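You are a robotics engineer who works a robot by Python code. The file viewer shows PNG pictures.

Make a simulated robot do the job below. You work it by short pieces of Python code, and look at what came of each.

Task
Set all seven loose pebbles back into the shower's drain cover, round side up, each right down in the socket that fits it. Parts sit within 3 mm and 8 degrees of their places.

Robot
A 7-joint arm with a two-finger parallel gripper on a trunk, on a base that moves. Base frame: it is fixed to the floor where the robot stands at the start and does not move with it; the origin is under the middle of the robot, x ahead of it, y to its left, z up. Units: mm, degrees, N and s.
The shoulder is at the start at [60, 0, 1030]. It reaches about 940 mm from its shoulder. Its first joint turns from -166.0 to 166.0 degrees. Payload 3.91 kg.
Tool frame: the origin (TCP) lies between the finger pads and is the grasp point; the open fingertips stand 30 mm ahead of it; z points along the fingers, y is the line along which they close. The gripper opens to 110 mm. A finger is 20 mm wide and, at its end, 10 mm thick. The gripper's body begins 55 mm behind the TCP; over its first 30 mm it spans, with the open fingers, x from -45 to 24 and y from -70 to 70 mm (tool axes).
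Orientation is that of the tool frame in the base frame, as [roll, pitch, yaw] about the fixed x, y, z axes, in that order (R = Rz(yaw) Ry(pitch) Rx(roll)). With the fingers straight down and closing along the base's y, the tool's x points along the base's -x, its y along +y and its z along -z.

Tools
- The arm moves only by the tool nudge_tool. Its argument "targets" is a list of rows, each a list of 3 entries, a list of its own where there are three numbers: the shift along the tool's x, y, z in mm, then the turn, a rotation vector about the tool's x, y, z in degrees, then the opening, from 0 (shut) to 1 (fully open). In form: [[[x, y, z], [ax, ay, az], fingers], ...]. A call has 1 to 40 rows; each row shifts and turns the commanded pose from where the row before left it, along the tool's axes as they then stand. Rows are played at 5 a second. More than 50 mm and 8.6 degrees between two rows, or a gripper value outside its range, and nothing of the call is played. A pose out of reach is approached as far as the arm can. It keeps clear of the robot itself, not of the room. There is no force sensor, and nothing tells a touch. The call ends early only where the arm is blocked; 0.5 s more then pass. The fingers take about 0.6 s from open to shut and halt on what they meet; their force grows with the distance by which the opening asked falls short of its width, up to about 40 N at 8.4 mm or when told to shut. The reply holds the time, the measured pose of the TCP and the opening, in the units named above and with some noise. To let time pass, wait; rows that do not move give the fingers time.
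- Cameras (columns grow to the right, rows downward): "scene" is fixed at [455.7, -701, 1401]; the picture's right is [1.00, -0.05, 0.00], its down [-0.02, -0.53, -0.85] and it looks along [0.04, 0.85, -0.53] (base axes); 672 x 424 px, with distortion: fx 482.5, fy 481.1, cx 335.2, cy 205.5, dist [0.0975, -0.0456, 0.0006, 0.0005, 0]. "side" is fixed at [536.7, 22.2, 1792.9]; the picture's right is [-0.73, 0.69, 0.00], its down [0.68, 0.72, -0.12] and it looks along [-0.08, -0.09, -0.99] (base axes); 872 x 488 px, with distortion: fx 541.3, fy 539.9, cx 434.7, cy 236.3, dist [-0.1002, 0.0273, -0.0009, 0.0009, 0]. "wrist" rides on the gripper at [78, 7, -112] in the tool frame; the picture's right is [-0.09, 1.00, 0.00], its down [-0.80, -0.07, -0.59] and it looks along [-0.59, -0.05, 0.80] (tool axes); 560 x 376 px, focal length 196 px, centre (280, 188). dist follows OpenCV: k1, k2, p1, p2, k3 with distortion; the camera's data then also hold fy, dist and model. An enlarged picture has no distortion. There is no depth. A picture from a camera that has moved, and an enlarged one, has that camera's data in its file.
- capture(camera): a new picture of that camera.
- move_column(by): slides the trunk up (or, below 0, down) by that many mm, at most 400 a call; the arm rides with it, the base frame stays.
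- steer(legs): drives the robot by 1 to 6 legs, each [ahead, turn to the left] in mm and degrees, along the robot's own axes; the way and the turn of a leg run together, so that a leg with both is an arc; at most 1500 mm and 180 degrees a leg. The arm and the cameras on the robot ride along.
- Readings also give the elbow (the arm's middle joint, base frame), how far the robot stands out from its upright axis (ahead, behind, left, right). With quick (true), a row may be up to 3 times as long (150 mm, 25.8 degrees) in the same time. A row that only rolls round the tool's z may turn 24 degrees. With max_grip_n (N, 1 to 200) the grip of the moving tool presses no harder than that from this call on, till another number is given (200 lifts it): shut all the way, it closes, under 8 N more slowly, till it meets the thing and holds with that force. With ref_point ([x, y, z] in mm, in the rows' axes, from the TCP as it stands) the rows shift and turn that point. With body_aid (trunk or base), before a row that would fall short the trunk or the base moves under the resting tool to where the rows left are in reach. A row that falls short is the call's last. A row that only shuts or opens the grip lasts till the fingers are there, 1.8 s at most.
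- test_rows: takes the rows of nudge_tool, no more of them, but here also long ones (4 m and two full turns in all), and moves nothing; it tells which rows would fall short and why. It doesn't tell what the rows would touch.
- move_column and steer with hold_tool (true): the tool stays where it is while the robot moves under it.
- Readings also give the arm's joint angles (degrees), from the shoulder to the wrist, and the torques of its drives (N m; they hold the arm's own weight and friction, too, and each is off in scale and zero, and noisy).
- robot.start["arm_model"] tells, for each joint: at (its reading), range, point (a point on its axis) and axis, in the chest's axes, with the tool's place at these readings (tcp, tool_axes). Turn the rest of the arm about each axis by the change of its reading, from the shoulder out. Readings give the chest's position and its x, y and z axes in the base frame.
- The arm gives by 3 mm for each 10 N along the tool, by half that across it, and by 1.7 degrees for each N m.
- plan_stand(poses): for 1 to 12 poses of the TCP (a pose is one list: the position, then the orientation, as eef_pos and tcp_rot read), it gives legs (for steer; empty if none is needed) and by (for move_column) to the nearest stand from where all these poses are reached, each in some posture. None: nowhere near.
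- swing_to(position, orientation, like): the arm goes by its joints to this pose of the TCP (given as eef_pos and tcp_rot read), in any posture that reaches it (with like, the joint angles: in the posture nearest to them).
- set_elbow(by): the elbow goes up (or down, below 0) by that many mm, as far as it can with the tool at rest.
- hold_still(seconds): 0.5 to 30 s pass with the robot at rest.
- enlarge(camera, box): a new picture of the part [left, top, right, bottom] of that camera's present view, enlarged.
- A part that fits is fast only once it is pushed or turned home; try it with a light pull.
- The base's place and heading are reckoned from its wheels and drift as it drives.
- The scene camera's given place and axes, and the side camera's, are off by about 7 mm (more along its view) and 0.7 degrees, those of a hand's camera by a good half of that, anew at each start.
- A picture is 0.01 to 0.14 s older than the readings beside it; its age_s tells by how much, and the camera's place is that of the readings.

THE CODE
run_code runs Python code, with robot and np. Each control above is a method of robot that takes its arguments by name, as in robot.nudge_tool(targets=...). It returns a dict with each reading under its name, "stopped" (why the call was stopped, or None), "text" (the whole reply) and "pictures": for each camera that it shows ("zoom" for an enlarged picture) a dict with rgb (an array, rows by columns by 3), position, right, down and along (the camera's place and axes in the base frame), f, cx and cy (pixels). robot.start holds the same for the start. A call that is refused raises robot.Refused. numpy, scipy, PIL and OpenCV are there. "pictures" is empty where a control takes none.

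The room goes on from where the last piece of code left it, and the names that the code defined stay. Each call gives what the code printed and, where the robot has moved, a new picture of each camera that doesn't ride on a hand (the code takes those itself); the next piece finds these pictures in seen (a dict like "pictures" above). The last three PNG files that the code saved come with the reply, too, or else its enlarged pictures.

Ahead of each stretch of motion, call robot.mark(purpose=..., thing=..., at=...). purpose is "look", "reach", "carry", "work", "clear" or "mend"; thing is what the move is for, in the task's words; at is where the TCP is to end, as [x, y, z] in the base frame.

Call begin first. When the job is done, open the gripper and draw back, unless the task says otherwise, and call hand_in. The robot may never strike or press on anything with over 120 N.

Request:
begin()

```text
The code runs in /workdir/runs/start0.
clock: 0.0
eef_pos: [365.9, 213.5, 1123.7]
tcp_rot: [-180.0, -0.1, 179.9]
width: 109.9
joint angles: [-15.5, -1.1, 19.0, 110.6, 0.4, 70.4, 34.4]
joint torques: [0.31, -9.23, 0.62, -7.11, 0.09, -0.11, 0.1]
elbow: [83.1, 21.7, 1411.9]
trunk travel left (down, up): [-475.0, 135.0]
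robot x, y, heading: [-2.0, -0.3, -0.1]
stands out: [420.0, 250.0, 283.0, 258.0]
chest position: [0.0, -0.6, 1029.9]
chest axes: [[1.0, 0.0, 0.0], [0.0, 1.0, -0.0001], [0.0, 0.0001, 1.0]]
at 0 s; pictures: scene, side
```

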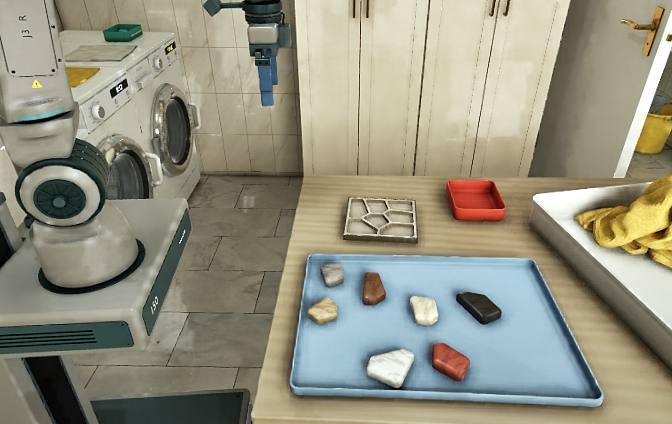

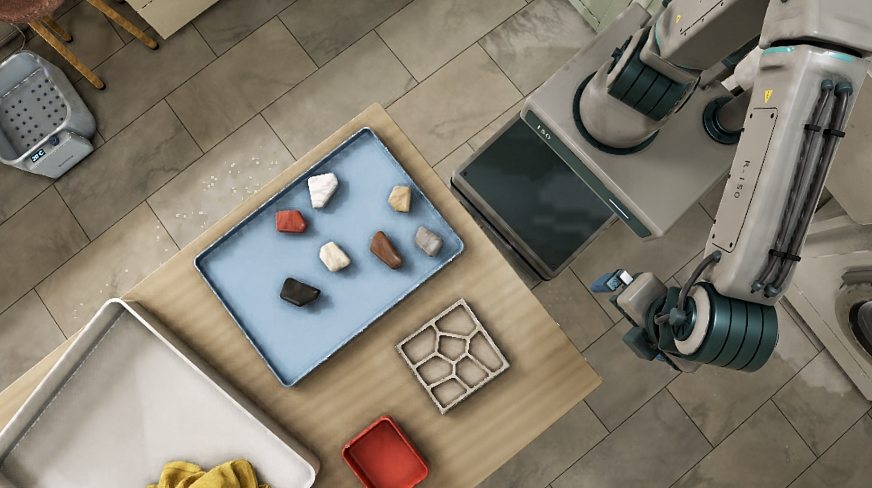

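```python
import json
from PIL import Image
print({k:(v if k not in('pictures',) else list(v.keys())) for k,v in robot.start.items()})
for c,p in robot.start['pictures'].items():
    print(c,{k:v for k,v in p.items() if k!='rgb'})
z1=robot.enlarge(camera='side',box=[385,290,525,425])
print({k:v for k,v in z1['pictures']['zoom'].items() if k!='rgb'}, z1['pictures']['zoom']['rgb'].shape)
z2=robot.enlarge(camera='side',box=[265,160,455,320])
z3=robot.enlarge(camera='scene',box=[295,250,515,400])
```

```text
{'stopped': None, 'text': 'clock: 0.0\neef_pos: [365.9, 213.5, 1123.7]\ntcp_rot: [-180.0, -0.1, 179.9]\nwidth: 109.9\njoint angles: [-15.5, -1.1, 19.0, 110.6, 0.4, 70.4, 34.4]\njoint torques: [0.31, -9.23, 0.62, -7.11, 0.09, -0.11, 0.1]\nelbow: [83.1, 21.7, 1411.9]\ntrunk travel left (down, up): [-475.0, 135.0]\nrobot x, y, heading: [-2.0, -0.3, -0.1]\nstands out: [420.0, 250.0, 283.0, 258.0]\nchest position: [0.0, -0.6, 1029.9]\nchest axes: [[1.0, 0.0, 0.0], [0.0, 1.0, -0.0001], [0.0, 0.0001, 1.0]]', 'clock': 0.0, 'eef_pos': [365.9, 213.5, 1123.7], 'tcp_rot': [-180.0, -0.1, 179.9], 'width': 109.9, 'joint angles': [-15.5, -1.1, 19.0, 110.6, 0.4, 70.4, 34.4], 'joint torques': [0.31, -9.23, 0.62, -7.11, 0.09, -0.11, 0.1], 'elbow': [83.1, 21.7, 1411.9], 'trunk travel left (down, up)': [-475.0, 135.0], 'robot x, y, heading': [-2.0, -0.3, -0.1], 'stands out': [420.0, 250.0, 283.0, 258.0], 'chest position': [0.0, -0.6, 1029.9], 'chest axes': [[1.0, 0.0, 0.0], [0.0, 1.0, -0.0001], [0.0, 0.0001, 1.0]], 'pictures': ['scene', 'wrist', 'side'], 'arm_model': {'at': [-15.52, -1.14, 19.01, 110.63, 0.4, 70.44, 34.39], 'range': [[-164.0, 164.0], [-84.0, 118.0], [-147.0, 147.0], [2.0, 147.0], [-164.0, 164.0], [-115.0, 115.0], [-172.0, 172.0]], 'point': [[60.0, -0.1, -159.9], [60.0, -0.1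, 0.1], [57.8, -0.8, 114.0], [83.8, 19.2, 380.7], [181.2, 86.2, 378.8], [366.3, 212.9, 299.2], [366.3, 212.9, 229.2]], 'axis': [[0.0, 0.0001, -1.0], [-0.2676, 0.9635, 0.0001], [-0.0191, -0.0054, 0.9998], [-0.5668, 0.8239, -0.0064], [0.7776, 0.5324, -0.3346], [-0.5649, 0.8252, 0.0002], [0.0, 0.0003, -1.0]], 'slides': [False, False, False, False, False, False, False], 'tcp': [366.3, 213.0, 94.2], 'tool_axes': [[-1.0, 0.0, 0.0], [0.0, 1.0, 0.0003], [0.0, 0.0003, -1.0]]}}
scene {'position': array([ 455.7, -701. , 1401. ]), 'right': array([ 0.9989, -0.0469,  0.    ]), 'down': array([-0.0247, -0.5273, -0.8493]), 'along': array([ 0.0398,  0.8484, -0.5279]), 'f': 482.5, 'cx': 335.2, 'cy': 205.5, 'fy': 481.1, 'dist': array([ 0.0975, -0.0456,  0.0006,  0.0005,  0.    ]), 'model': 'radial', 'age_s': 0.091}
wrist {'position': array([ 288.6,  219.2, 1235.2]), 'right': array([0.0885, 0.9961, 0.0015]), 'down': array([ 0.8017, -0.0722,  0.5934]), 'along': array([ 0.5912, -0.0513, -0.8049]), 'f': 196.5, 'cx': 280.0, 'cy': 188.0, 'age_s': 0.1}
side {'position': array([ 536.7,   22.2, 1792.9]), 'right': array([-0.7272,  0.6864,  0.    ]), 'down': array([ 0.6814,  0.7219, -0.1204]), 'along': array([-0.0826, -0.0875, -0.9927]), 'f': 541.3, 'cx': 434.7, 'cy': 236.3, 'fy': 539.9, 'dist': array([-0.1002,  0.0273, -0.0009,  0.0009,  0.    ]), 'model': 'radial', 'age_s': 0.094}
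{'position': array([ 536.7,   22.2, 1792.9]), 'right': array([-0.7272,  0.6864,  0.    ]), 'down': array([ 0.6814,  0.7219, -0.1204]), 'along': array([-0.0826, -0.0875, -0.9927]), 'f': 1907.2, 'cx': 363.4, 'cy': -190.0, 'age_s': 0.094} (487, 872, 3)
at 0 s; pictures: 002_zoom.png, 003_zoom.png, 004_zoom.png
```

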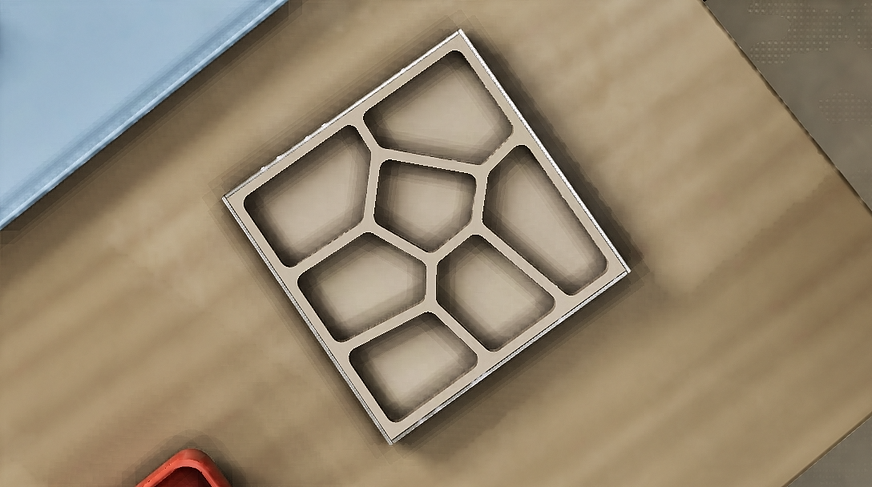

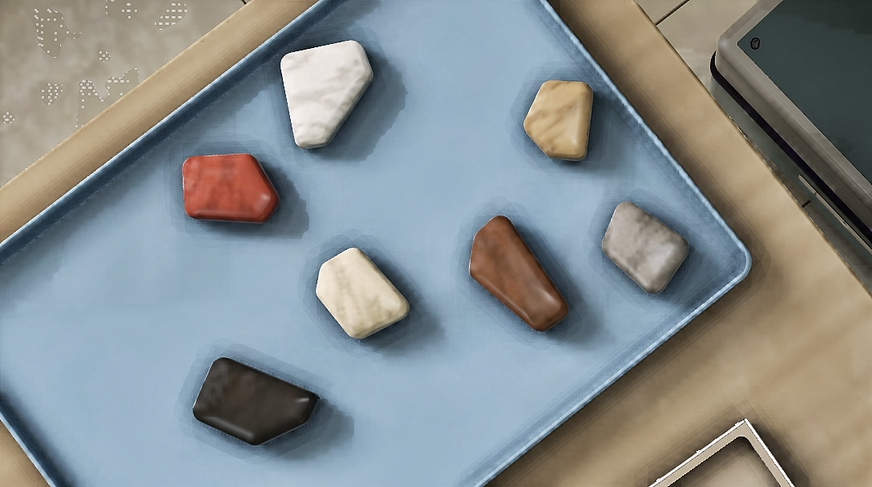

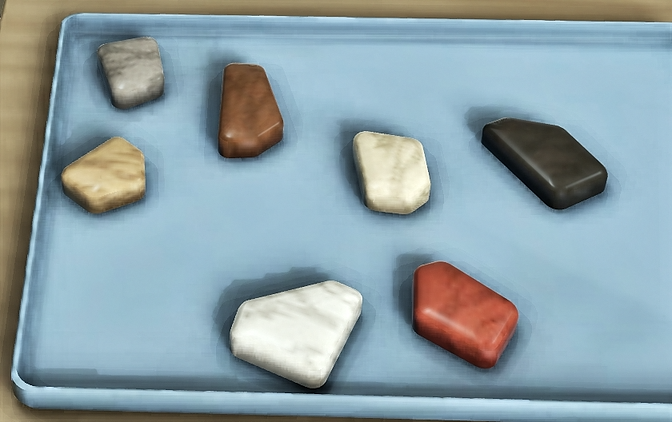

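```python
import cv2, pickle, os
from scipy.spatial.transform import Rotation as Rot
Z={}
def zoom(cam,box):
    return robot.enlarge(camera=cam,box=box)['pictures']['zoom']
sidec={'white':(323,190),'red':(290,221),'cream':(334,257),'black':(299,292),'brown':(385,250),'grey':(429,241),'tan':(400,199)}
scenec={'white':(390,367),'red':(451,361),'cream':(424,310),'black':(479,307),'brown':(373,288),'grey':(332,274),'tan':(323,311)}
for n,(u,v) in sidec.items():
    Z['side',n]=zoom('side',[u-72,v-40,u+72,v+40])
for n,(u,v) in scenec.items():
    Z['scene',n]=zoom('scene',[u-55,v-35,u+55,v+35])
print(Z['side','red']['f'],Z['side','red']['rgb'].shape,Z['scene','red']['f'],Z['scene','red']['rgb'].shape)
def mont(ims,cols):
    h=max(i.shape[0] for i in ims);w=max(i.shape[1] for i in ims)
    rows=(len(ims)+cols-1)//cols
    M=np.zeros((rows*h,cols*w,3),np.uint8)
    for k,i in enumerate(ims):
        M[k//cols*h:k//cols*h+i.shape[0],k%cols*w:k%cols*w+i.shape[1]]=i
    return M
Image.fromarray(mont([Z['side',n]['rgb'][60:430,250:620] for n in sidec],4)).save('a.png')
Image.fromarray(mont([Z['scene',n]['rgb'][40:380,150:520] for n in sidec],4)).save('b.png')
Z['scene','cover']=zoom('scene',[325,185,437,255])
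Image.fromarray(Z['scene','cover']['rgb']).save('c.png')
```

```text
3193.5 (487, 872, 3) 2940.6 (422, 672, 3)
at 0 s; pictures: a.png, b.png, c.png
```

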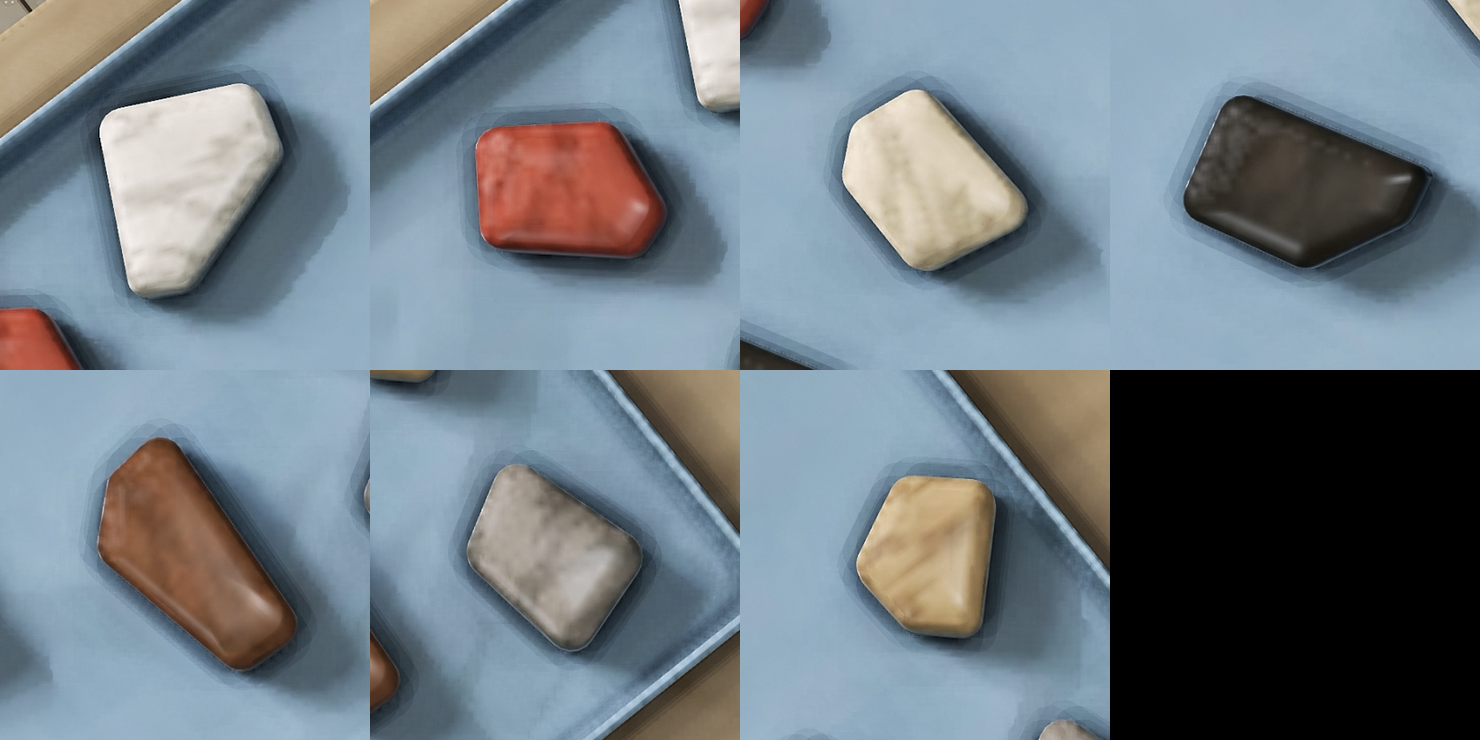

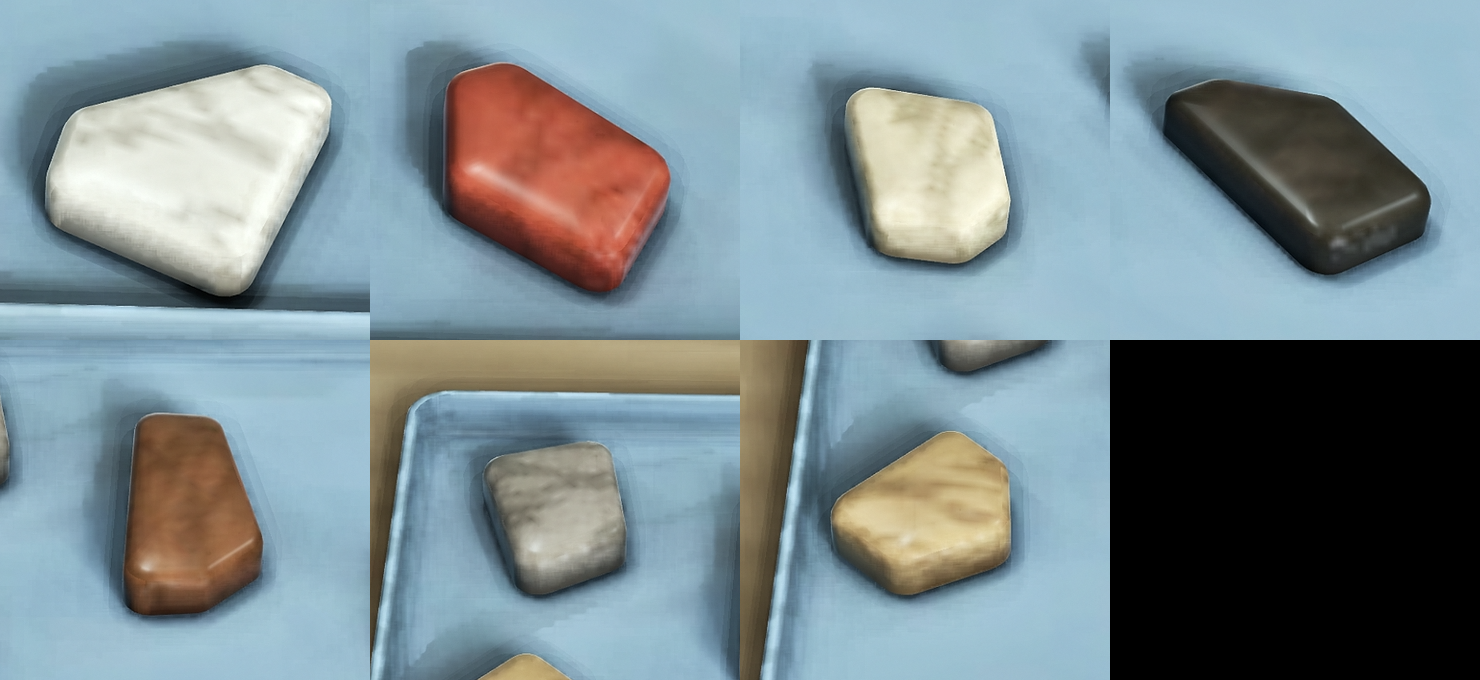

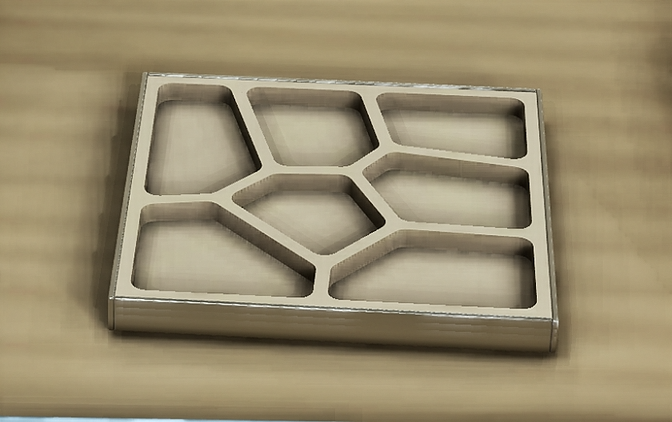

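```python
Z['side','cover']=zoom('side',[345,294,560,418])
Image.fromarray(Z['side','cover']['rgb']).save('a.png')
W0=robot.capture(camera='wrist')['pictures']['wrist']
Image.fromarray(W0['rgb']).resize((1120,752),Image.LANCZOS).save('b.png')
def ray(p,u,v):
    if 'dist' in p and p.get('dist') is not None:
        K=np.array([[p['f'],0,p['cx']],[0,p.get('fy',p['f']),p['cy']],[0,0,1]])
        x,y=cv2.undistortPoints(np.array([[[u,v]]],float),K,np.array(p['dist']))[0,0]
    else:
        x,y=(u-p['cx'])/p['f'],(v-p['cy'])/p['f']
    d=x*np.array(p['right'])+y*np.array(p['down'])+np.array(p['along'])
    return np.array(p['position'],float),d/np.linalg.norm(d)
def onz(p,u,v,z):
    o,d=ray(p,u,v);return o+d*(z-o[2])/d[2]
def tri(rs):
    A=np.zeros((3,3));b=np.zeros(3)
    for o,d in rs:
        M=np.eye(3)-np.outer(d,d);A+=M;b+=M@o
    X=np.linalg.solve(A,b)
    return X,[np.linalg.norm(np.cross(X-o,d)) for o,d in rs]
def proj(p,X):
    X=np.atleast_2d(X)-p['position']
    c=np.stack([X@p['right'],X@p['down'],X@p['along']],1)
    x,y=c[:,0]/c[:,2],c[:,1]/c[:,2]
    if p.get('dist') is not None:
        k1,k2,p1,p2,k3=p['dist'];r2=x*x+y*y;s=1+k1*r2+k2*r2**2+k3*r2**3
        x,y=x*s+2*p1*x*y+p2*(r2+2*x*x),y*s+p1*(r2+2*y*y)+2*p2*x*y
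    return np.stack([p['f']*x+p['cx'],p.get('fy',p['f'])*y+p['cy']],1)
a=z1['pictures']['zoom'];b=Z['scene','cover']
for s,t in [((460,30),(109,297)),((222,197),(558,318)),((391,443),(541,89)),((629,270),(144,72))]:
    print(tri([ray(a,*s),ray(b,*t)]))
for n in sidec:
    print(n,tri([ray(robot.start['pictures']['side'],*sidec[n]),ray(robot.start['pictures']['scene'],*scenec[n])]))
```

```text
(array([502.57229449,  49.89700449, 869.08053462]), [np.float64(3.3597023927550773), np.float64(3.359702392755126)])
(array([640.45572085,  28.73758058, 871.13777405]), [np.float64(4.495687067646606), np.float64(4.4956870676466)])
(array([660.43848115, 166.03021722, 871.07271527]), [np.float64(5.023874618016584), np.float64(5.023874618016594)])
(array([522.88459208, 186.33505116, 870.15865165]), [np.float64(3.836217753501397), np.float64(3.8362177535014688)])
white (array([ 548.60965776, -255.28668087,  861.33699295]), [np.float64(2.8675945414909036), np.float64(2.8675945414904893)])
red (array([ 629.62735014, -253.20215124,  867.45052258]), [np.float64(5.156625986784551), np.float64(5.15662598678411)])
cream (array([ 614.82098657, -153.43946284,  865.28670756]), [np.float64(4.233457588180395), np.float64(4.233457588180158)])
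black (array([ 700.20964605, -150.53667169,  865.77925508]), [np.float64(4.822600431284972), np.float64(4.822600431285116)])
brown (array([ 541.99612351, -101.34707189,  866.62373755]), [np.float64(3.8748672628946994), np.float64(3.8748672628946026)])
grey (array([476.25478243, -60.72797958, 864.89998746]), [np.float64(4.005176215534992), np.float64(4.005176215535054)])
tan (array([ 460.55082156, -148.94087786,  865.25929194]), [np.float64(2.11159865450815), np.float64(2.1115986545083145)])
at 0 s; pictures: a.png, b.png
```

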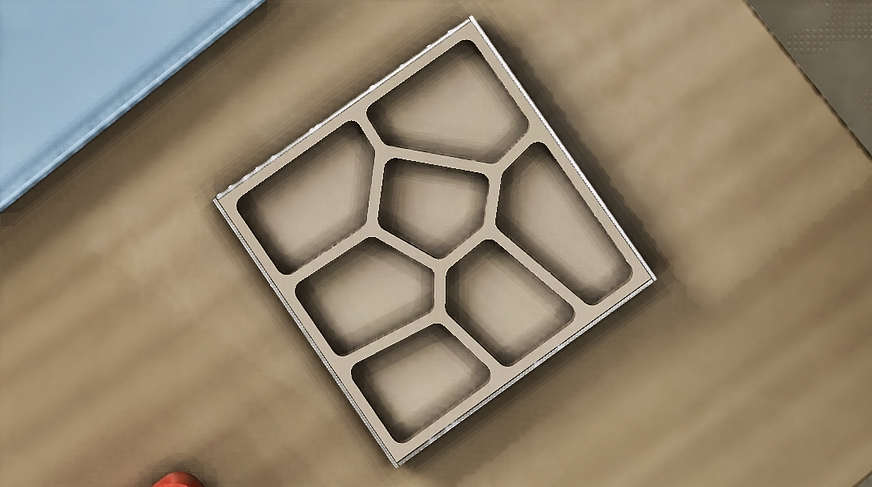

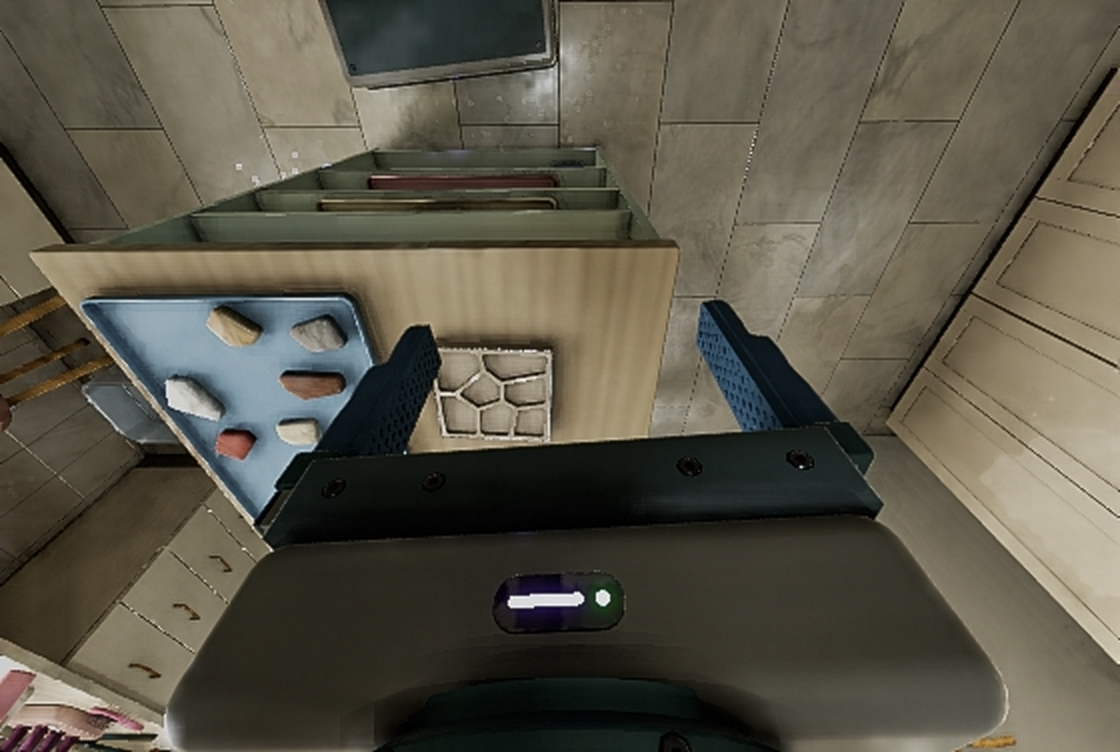

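```python
def ortho(p,c,z,half,res=0.2):
    # top view: image right = -y, image up = +x
    n=int(2*half/res)
    gy,gx=np.meshgrid(c[1]+half-(np.arange(n)+.5)*res, c[0]+half-(np.arange(n)+.5)*res)
    P=np.stack([gx.ravel(),gy.ravel(),np.full(gx.size,z)],1)
    uv=proj(p,P).astype(np.float32)
    return cv2.remap(p['rgb'],uv[:,0].reshape(n,n),uv[:,1].reshape(n,n),cv2.INTER_CUBIC)
Z['side','cov1']=zoom('side',[380,292,524,372])
Z['side','cov2']=zoom('side',[380,342,524,422])
o1=ortho(Z['side','cov1'],(582,104),870,90,0.2);o2=ortho(Z['side','cov2'],(582,104),870,90,0.2)
o0=ortho(Z['side','cover'],(582,104),870,90,0.2)
Image.fromarray(o0).save('a.png')
Image.fromarray(mont([Z['side','cov1']['rgb'],Z['side','cov2']['rgb']],1)).save('b.png')
pc={}
for n in sidec:
    pc[n]=onz(robot.start['pictures']['side'],*sidec[n],864)
Image.fromarray(mont([ortho(Z['side',n],pc[n],864,45,0.2) for n in sidec],4)).save('c.png')
print(pc)
```

```text
{'white': array([ 545.75015438, -254.02610439,  864.        ]), 'red': array([ 624.89509009, -252.93290672,  864.        ]), 'cream': array([ 610.7500412 , -152.82239627,  864.        ]), 'black': array([ 695.75861624, -149.56710675,  864.        ]), 'brown': array([ 538.15991666, -101.17398353,  864.        ]), 'grey': array([472.19363527, -60.47211886, 864.        ]), 'tan': array([ 458.33245193, -149.03161908,  864.        ])}
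at 0 s; pictures: a.png, b.png, c.png
```

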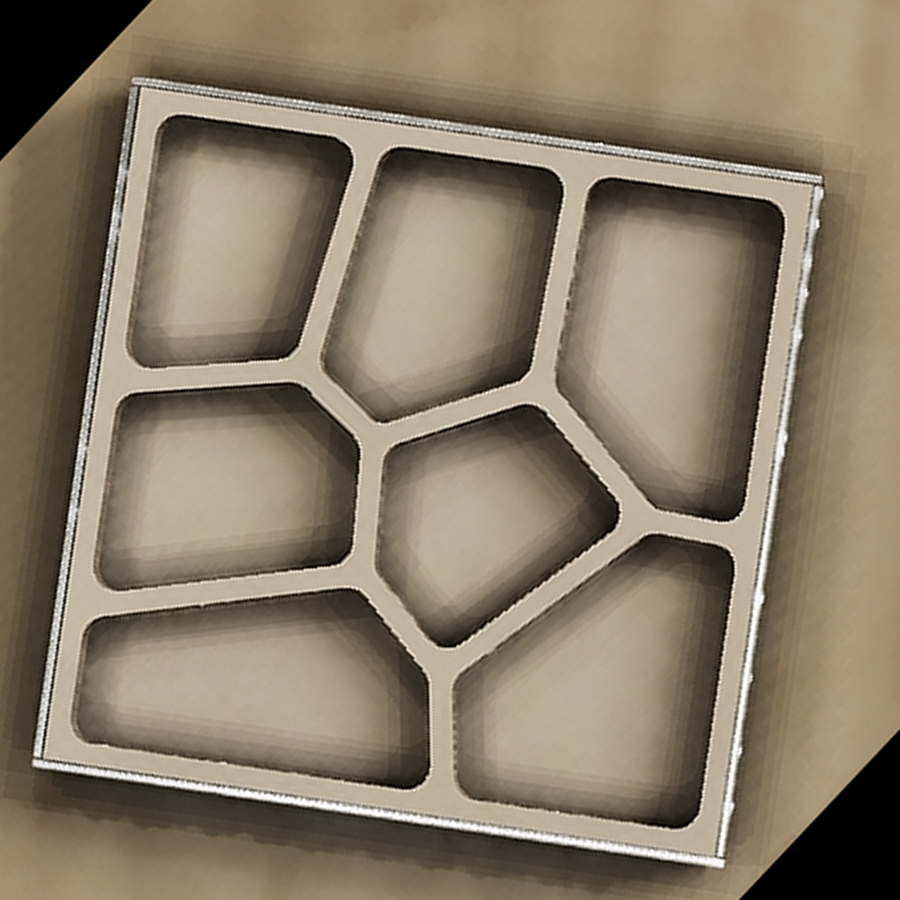

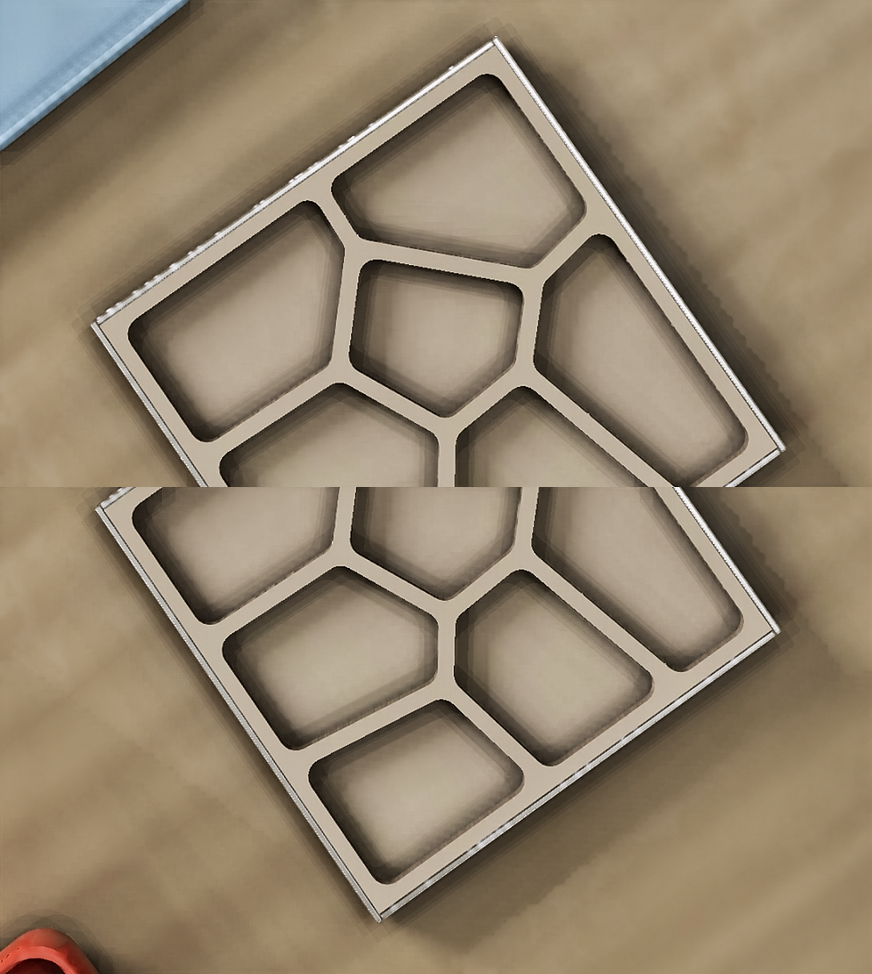

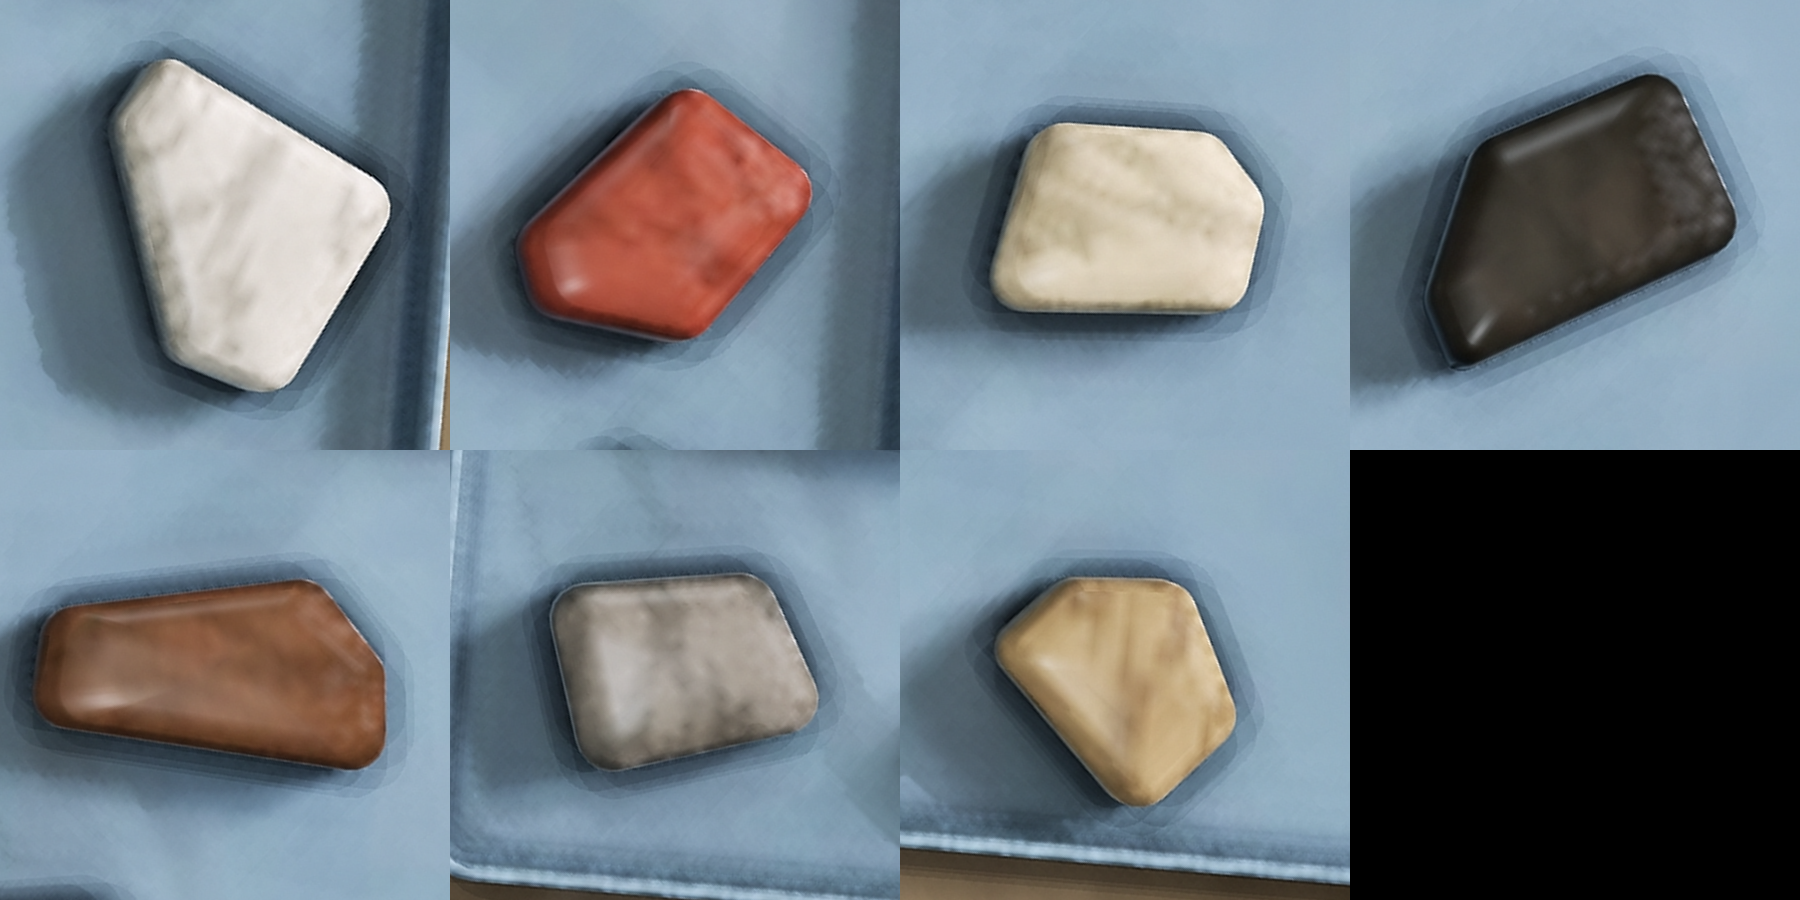

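```python
from scipy.ndimage import map_coordinates, gaussian_filter
from scipy.optimize import least_squares
def px2w(px,c,half,res=0.2):
    px=np.array(px,float);return np.stack([c[0]+half-(px[:,1]+.5)*res,c[1]+half-(px[:,0]+.5)*res],1)
def w2px(w,c,half,res=0.2):
    w=np.array(w,float);return np.stack([(c[1]+half-w[:,1])/res-.5,(c[0]+half-w[:,0])/res-.5],1)
sock_px={'grey':[(160,112),(358,141),(297,356),(124,370)],
'red':[(382,144),(567,172),(531,378),(375,427),(318,366)],
'black':[(590,174),(786,203),(742,524),(651,510),(554,388)],
'cream':[(118,394),(302,380),(359,440),(351,564),(90,593)],
'tan':[(385,446),(538,401),(624,514),(444,654),(378,573)],
'brown':[(87,618),(360,587),(429,675),(428,793),(68,740)],
'white':[(650,533),(738,546),(697,831),(454,797),(454,677)]}
def sample(img,uv):
    return np.stack([map_coordinates(img[...,k].astype(float),[uv[:,1],uv[:,0]],order=1,mode='nearest') for k in range(3)],1)
def ccw(P):
    P=np.array(P,float);a=np.sum(P[:,0]*np.roll(P[:,1],-1)-P[:,1]*np.roll(P[:,0],-1));return P if a>0 else P[::-1].copy()
def lines2poly(L):
    out=[]
    for i in range(len(L)):
        (n0,d0),(n1,d1)=L[i-1],L[i]
        out.append(np.linalg.solve(np.array([n0,n1]),[d0,d1]))
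    return np.array(out)
def refine_poly(p,P,z,rng=1.5,trim=4.0,mode='mag'):
    P=ccw(P);L=[];allp=[]
    for i in range(len(P)):
        a,b=P[i],P[(i+1)%len(P)];l=np.linalg.norm(b-a);t=(b-a)/l;n=np.array([t[1],-t[0]])
        ss=np.linspace(min(trim,l*.3),l-min(trim,l*.3),25);oo=np.arange(-rng,rng+1e-6,0.05);pts=[]
        for s in ss:
            prof=0
            for ds in(-.4,0,.4):
                Q=a+t*(s+ds)+oo[:,None]*n
                prof=prof+sample(p['rgb'],proj(p,np.c_[Q,np.full(len(Q),z)]))
            g=gaussian_filter(prof,(3,0),order=(1,0))
            if mode=='mag':sc=np.linalg.norm(g,axis=1)
            elif mode=='up':sc=g.sum(1)
            elif mode=='blue':sc=g[:,2]-g[:,0]
            k=np.argmax(sc[3:-3])+3;pts.append((s,oo[k]))
        pts=np.array(pts)
        r=least_squares(lambda x:x[0]+x[1]*(pts[:,0]-l/2)-pts[:,1],[np.median(pts[:,1]),0],loss='cauchy',f_scale=.1)
        A=a+t*l/2+n*r.x[0];tt=t+n*r.x[1];tt/=np.linalg.norm(tt);nn=np.array([tt[1],-tt[0]]);L.append((nn,nn@A))
    return lines2poly(L)
SOCK={}
for n,px in sock_px.items():
    P=px2w(px,(582,104),90)
    for it in range(2):P=refine_poly(Z['side','cover'],P,870,1.2,mode='up')
    SOCK[n]=P
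def angs(P):
    e=np.roll(P,-1,0)-P;a=np.degrees(np.arctan2(e[:,1],e[:,0]));return np.round(np.linalg.norm(e,axis=1),1),np.round((a-np.roll(a,1))%360,1)
im=o0.copy()
for n,P in SOCK.items():
    print(n,*angs(P));cv2.polylines(im,[np.round(w2px(P,(582,104),90)*16).astype(np.int32)],True,(255,0,0),1,cv2.LINE_AA,4)
Image.fromarray(im).save('a.png')
peb_px={'white':[(163,50),(402,195),(275,400),(165,360),(103,120)],
'red':[(240,78),(372,188),(243,347),(85,312),(62,240)],
'cream':[(137,121),(322,132),(368,195),(345,315),(82,310)],
'black':[(316,63),(394,237),(108,378),(75,307),(122,146)],
'brown':[(43,158),(313,127),(386,213),(386,326),(28,270)],
'grey':[(96,136),(312,121),(376,276),(137,327)],
'tan':[(162,126),(283,130),(342,278),(240,367),(88,198)]}
PEB={};ims=[]
for n,px in peb_px.items():
    P=px2w(px,pc[n],45)
    for it in range(2):P=refine_poly(Z['side',n],P,864,1.5,mode='blue',trim=5)
    PEB[n]=P;print(n,*angs(P))
    im=ortho(Z['side',n],pc[n],864,45,0.2);cv2.polylines(im,[np.round(w2px(P,pc[n],45)*16).astype(np.int32)],True,(0,255,0),1,cv2.LINE_AA,4);ims.append(im)
Image.fromarray(mont(ims,4)).save('b.png')
```

```text
grey [34.8 45.5 40.7 52.4] [102.3  69.2  98.5  89.9]
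red [17.3 31.4 42.1 37.2 46.2] [63.1 61.4 61.8 92.3 81.5]
black [32.5 17.8 65.2 39.9 42.5] [49.8 39.9 92.7 90.  87.6]
cream [52.9 24.2 18.  35.8 40.5] [105.2  78.4  51.1  48.   77.3]
tan [23.  47.1 30.2 31.8 23.5] [40.9 90.5 92.4 68.5 67.6]
brown [73.4 23.2 23.3 54.8 24.6] [89.9 99.1 37.5 58.5 75. ]
white [23.5 49.  57.2 17.9 49.5] [54.4 80.7 89.9 87.3 47.7]
white [49.6 22.9 47.9 56.2 16.3] [50.7 53.9 81.1 90.1 84.2]
red [15.4 32.2 41.  35.6 46.3] [61.  63.9 61.6 92.2 81.3]
cream [51.8 22.8 17.2 35.4 39.2] [106.   77.7  50.   49.2  77.1]
black [31.6 16.6 64.2 38.3 41.8] [48.9 38.7 94.2 89.7 88.5]
brown [72.2 21.5 22.9 53.9 23.2] [91.5 98.2 38.  58.9 73.5]
grey [50.5 33.4 43.9 38.8] [ 89.8 102.4  69.6  98.2]
tan [45.7 28.9 31.3 23.3 21.6] [88.7 92.5 68.4 67.8 42.6]
at 0 s; pictures: a.png, b.png
```

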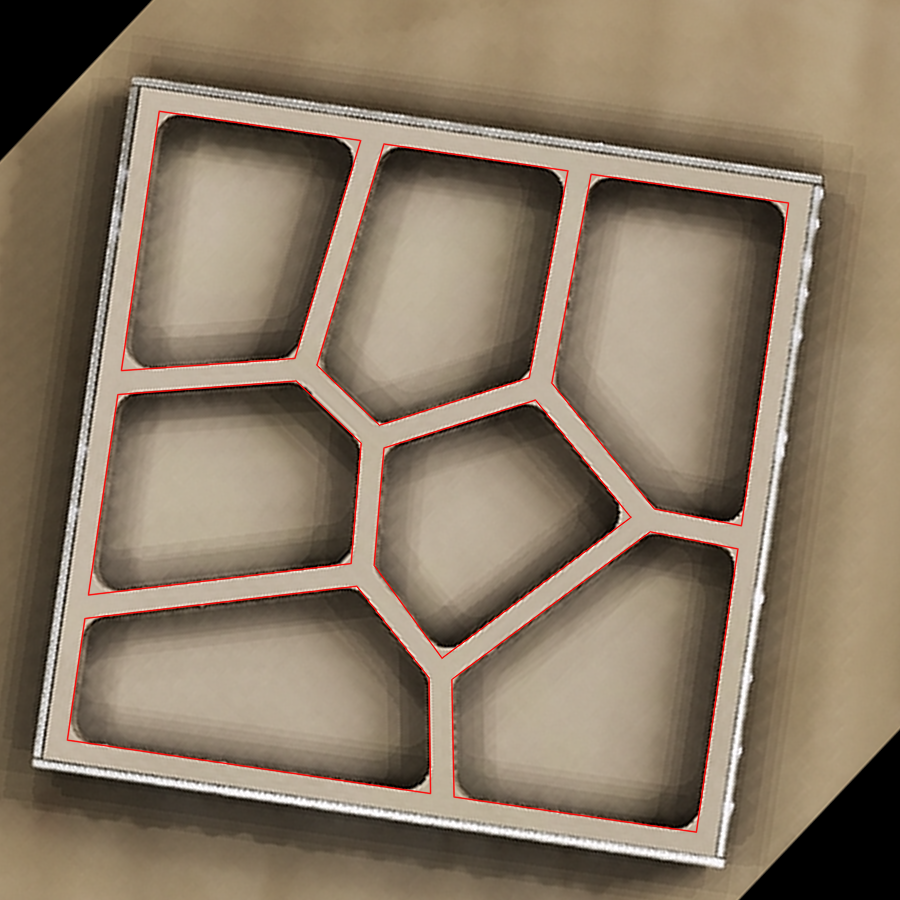

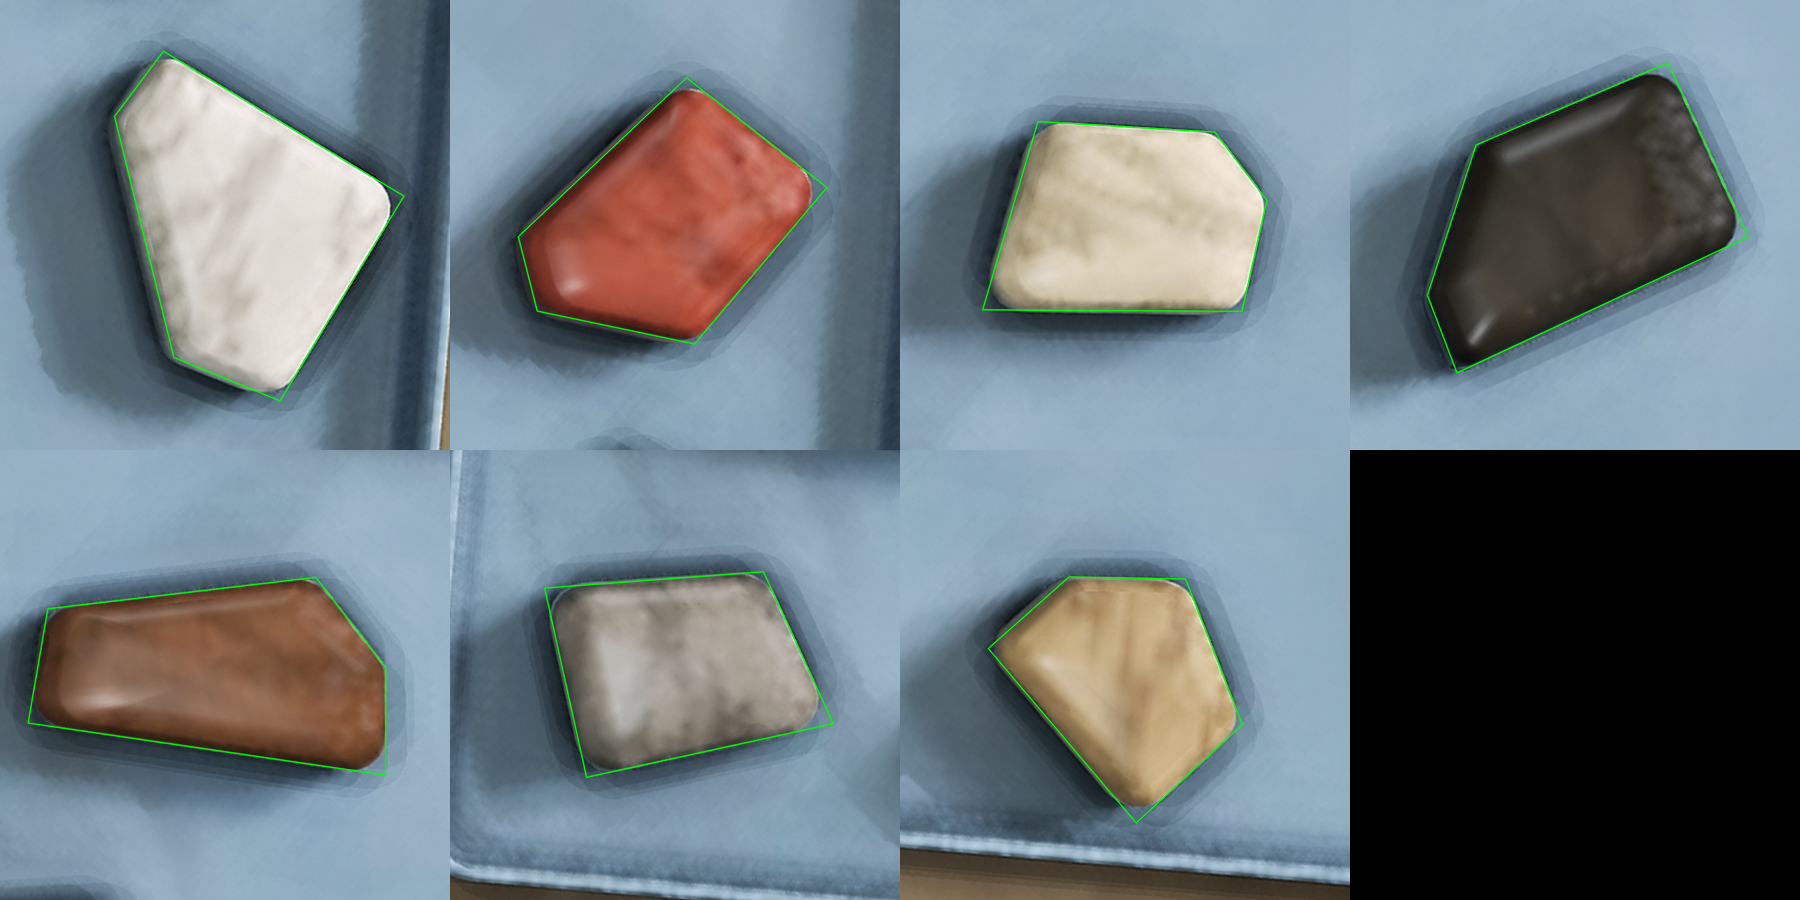

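```python
Z['w0','cov']=zoom('wrist',[190,155,300,230])
Z['w0','fl']=zoom('wrist',[150,150,260,235])
Z['w0','fr']=zoom('wrist',[320,140,430,225])
Z['scene','f0']=zoom('scene',[212,45,322,115])
Z['side','f0']=zoom('side',[575,250,720,380])
print({k:v for k,v in Z['w0','cov'].items() if k!='rgb'},Z['w0','cov']['rgb'].shape)
Image.fromarray(mont([Z['w0','fl']['rgb'],Z['w0','fr']['rgb'],Z['w0','cov']['rgb']],2)).save('a.png')
Image.fromarray(mont([Z['scene','f0']['rgb'],Z['side','f0']['rgb']],2)).save('b.png')
```

```text
{'position': array([ 288.6,  219.2, 1235.2]), 'right': array([0.0885, 0.9961, 0.0015]), 'down': array([ 0.8017, -0.0722,  0.5934]), 'along': array([ 0.5912, -0.0513, -0.8049]), 'f': 985.3, 'cx': 455.5, 'cy': 165.4, 'age_s': 0.1} (376, 560, 3)
at 0 s; pictures: a.png, b.png
```

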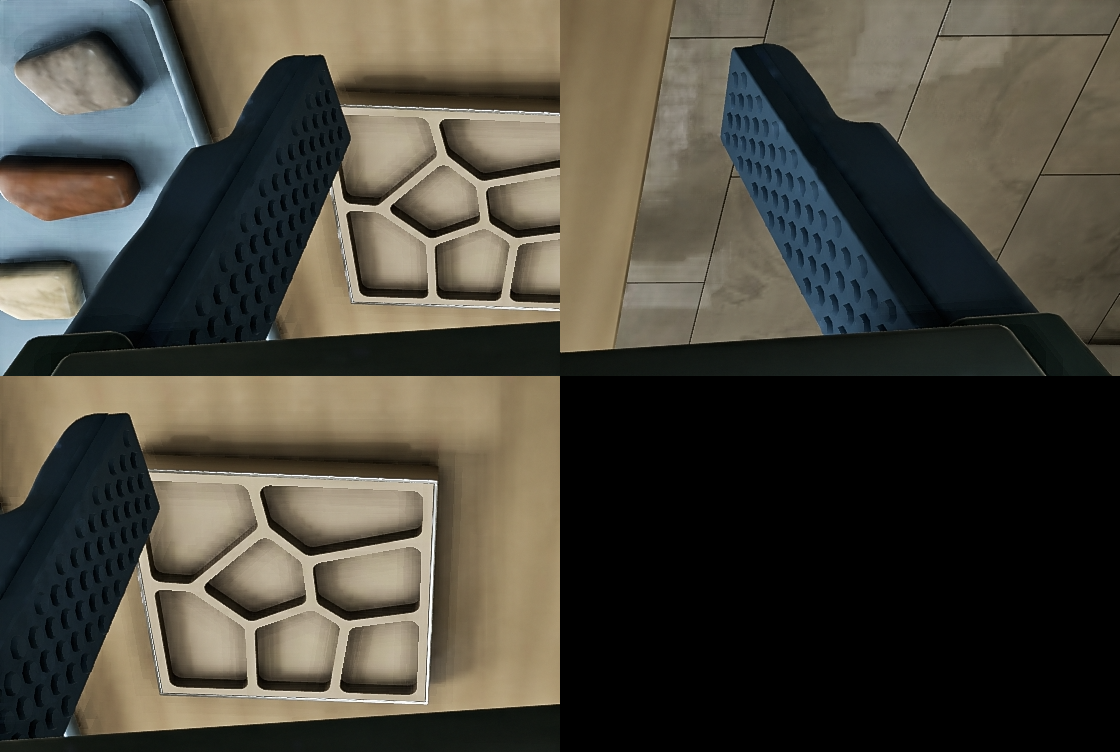

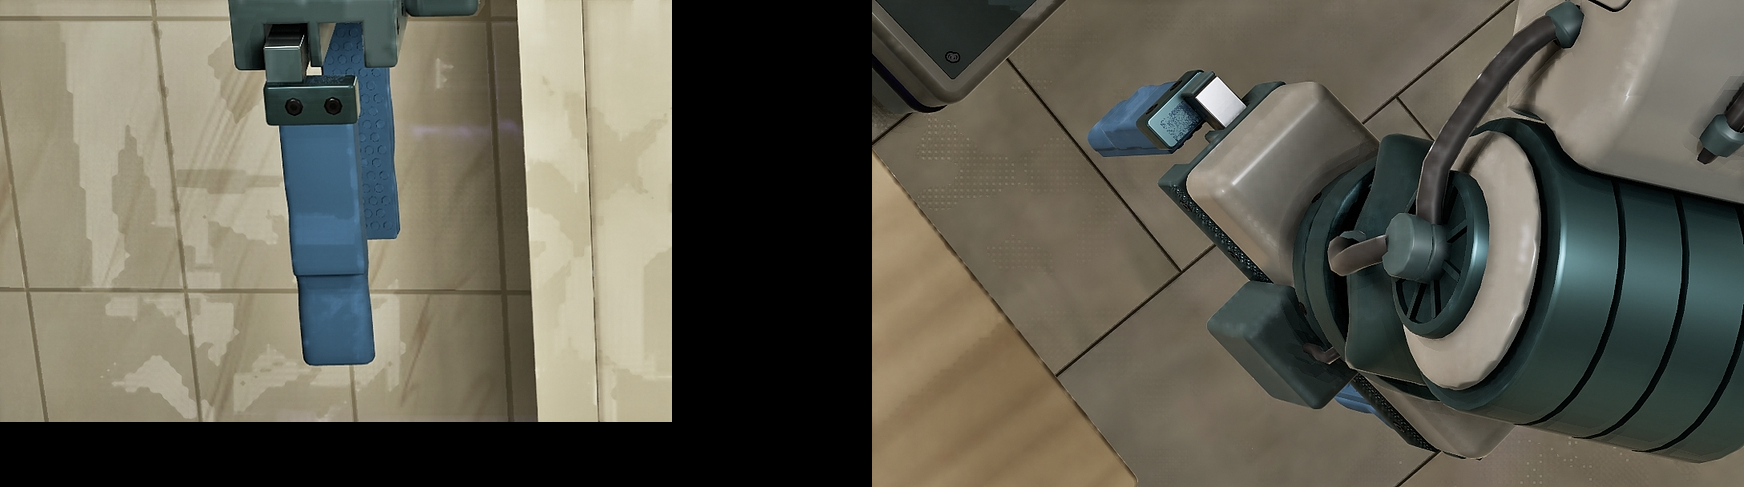

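```python
def R2(a):a=np.radians(a);return np.array([[np.cos(a),-np.sin(a)],[np.sin(a),np.cos(a)]])
def cent(P):
    Q=np.roll(P,-1,0);c=P[:,0]*Q[:,1]-Q[:,0]*P[:,1];return ((P+Q)*c[:,None]).sum(0)/(3*c.sum())
def poly_lines(P):
    e=np.roll(P,-1,0)-P;e/=np.linalg.norm(e,axis=1)[:,None];n=np.c_[e[:,1],-e[:,0]];return n,(n*P).sum(1)
def inset(P,c):
    n,d=poly_lines(P);return lines2poly(list(zip(n,d-c)))
POSE0={}
for n in PEB:
    S=SOCK[n]-cent(SOCK[n]);best=None
    for k in range(len(S)):
        Q=np.roll(PEB[n],k,0);Qc=Q-cent(Q)
        a=np.degrees(np.arctan2((S[:,0]*Qc[:,1]-S[:,1]*Qc[:,0]).sum(),(S*Qc).sum()))
        e=np.abs(inset(S,.6)@R2(a).T-Qc).max()
        if best is None or e<best[0]:best=(e,a,k)
    e,a,k=best;PEB[n]=np.roll(PEB[n],k,0);POSE0[n]=(*cent(PEB[n]),a)
    ns,ds=poly_lines(S);npb,dp=poly_lines(PEB[n]-cent(PEB[n]))
    print(n,'err',round(e,2),'yaw rel. socket',round(a,1),'gap',np.round(ds-dp,2),'sock c',cent(SOCK[n]).round(1),'normals',np.degrees(np.arctan2(ns[:,1],ns[:,0])).round(1))
def Tof(r):
    return np.array(r['eef_pos'],float),Rot.from_euler('xyz',r['tcp_rot'],degrees=True).as_matrix()
p0,R0=Tof(robot.start)
for nm,cs in(('fl',[(10,-55,30),(-10,-55,30)]),('fr',[(10,55,30),(-10,55,30)])):
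    print(nm,proj(Z['w0',nm],np.array(cs)@R0.T+p0))
print(proj(Z['scene','f0'],np.array([(10,-65,30),(-10,-65,30),(-10,55,30)])@R0.T+p0))
rs=[robot.capture(camera='wrist') for i in range(4)]
for r in rs: print({k:v for k,v in r.items() if k not in('pictures','text')}, r['pictures']['wrist']['position'],r['pictures']['wrist']['along'])
def up(img,box,s,gain=1):
    l,t,r,b=box;return cv2.resize(np.clip(img[t:b,l:r].astype(float)*gain,0,255).astype(np.uint8),None,fx=s,fy=s,interpolation=cv2.INTER_CUBIC)
Image.fromarray(mont([up(Z['w0','fl']['rgb'],(260,40,380,160),6,2),up(Z['w0','fr']['rgb'],(140,30,260,150),6,2)],2)).save('a.png')
```

```text
white err 0.86 yaw rel. socket 66.9 gap [ 0.77  0.47  0.64 -0.3   0.59] sock c [533.4  73.1] normals [ 91.1 171.8 -98.4 -11.1  36.7]
red err 1.16 yaw rel. socket -29.9 gap [-0.05  0.89  0.63  0.35  0.88] sock c [615.7 105.4] normals [ 136.2 -162.4 -100.6   -8.3   73.1]
cream err 0.44 yaw rel. socket -7.8 gap [0.74 0.58 0.47 0.82 0.62] sock c [574.5 149.2] normals [-173.2  -94.8  -43.7    4.4   81.7]
black err 0.49 yaw rel. socket -56.7 gap [0.86 0.77 0.86 0.63 0.99] sock c [604.6  59.5] normals [129.2 169.  -98.3  -8.3  79.3]
brown err 0.44 yaw rel. socket -0.3 gap [0.79 0.49 0.65 0.9  0.65] sock c [534.4 141.9] normals [171.6 -89.2 -51.8   6.8  81.8]
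grey err 0.39 yaw rel. socket 110.8 gap [0.89 0.8  0.81 0.8 ] sock c [623.8 147.5] normals [-176.  -106.8   -8.3   81.7]
tan err 0.53 yaw rel. socket -86.0 gap [0.37 0.68 0.49 0.81 0.62] sock c [568.3  97. ] normals [ 126.1 -143.3  -50.9   17.6   85.2]
fl [[308.25128819  25.30509417]
 [338.5492498  117.95131482]]
fr [[175.35991117  19.49443175]
 [161.66674232 118.91974428]]
[[280.83359189 353.57835701]
 [347.87527574 352.6406271 ]
 [373.09050885 227.48203691]]
{'stopped': None, 'taken': ''} [ 288.6  219.2 1235.2] [ 0.5912 -0.0513 -0.8049]
{'stopped': None, 'taken': ''} [ 288.6  219.2 1235.2] [ 0.5912 -0.0513 -0.8049]
{'stopped': None, 'taken': ''} [ 288.6  219.2 1235.2] [ 0.5912 -0.0513 -0.8049]
{'stopped': None, 'taken': ''} [ 288.6  219.2 1235.2] [ 0.5912 -0.0513 -0.8049]
at 0 s; pictures: a.png
```

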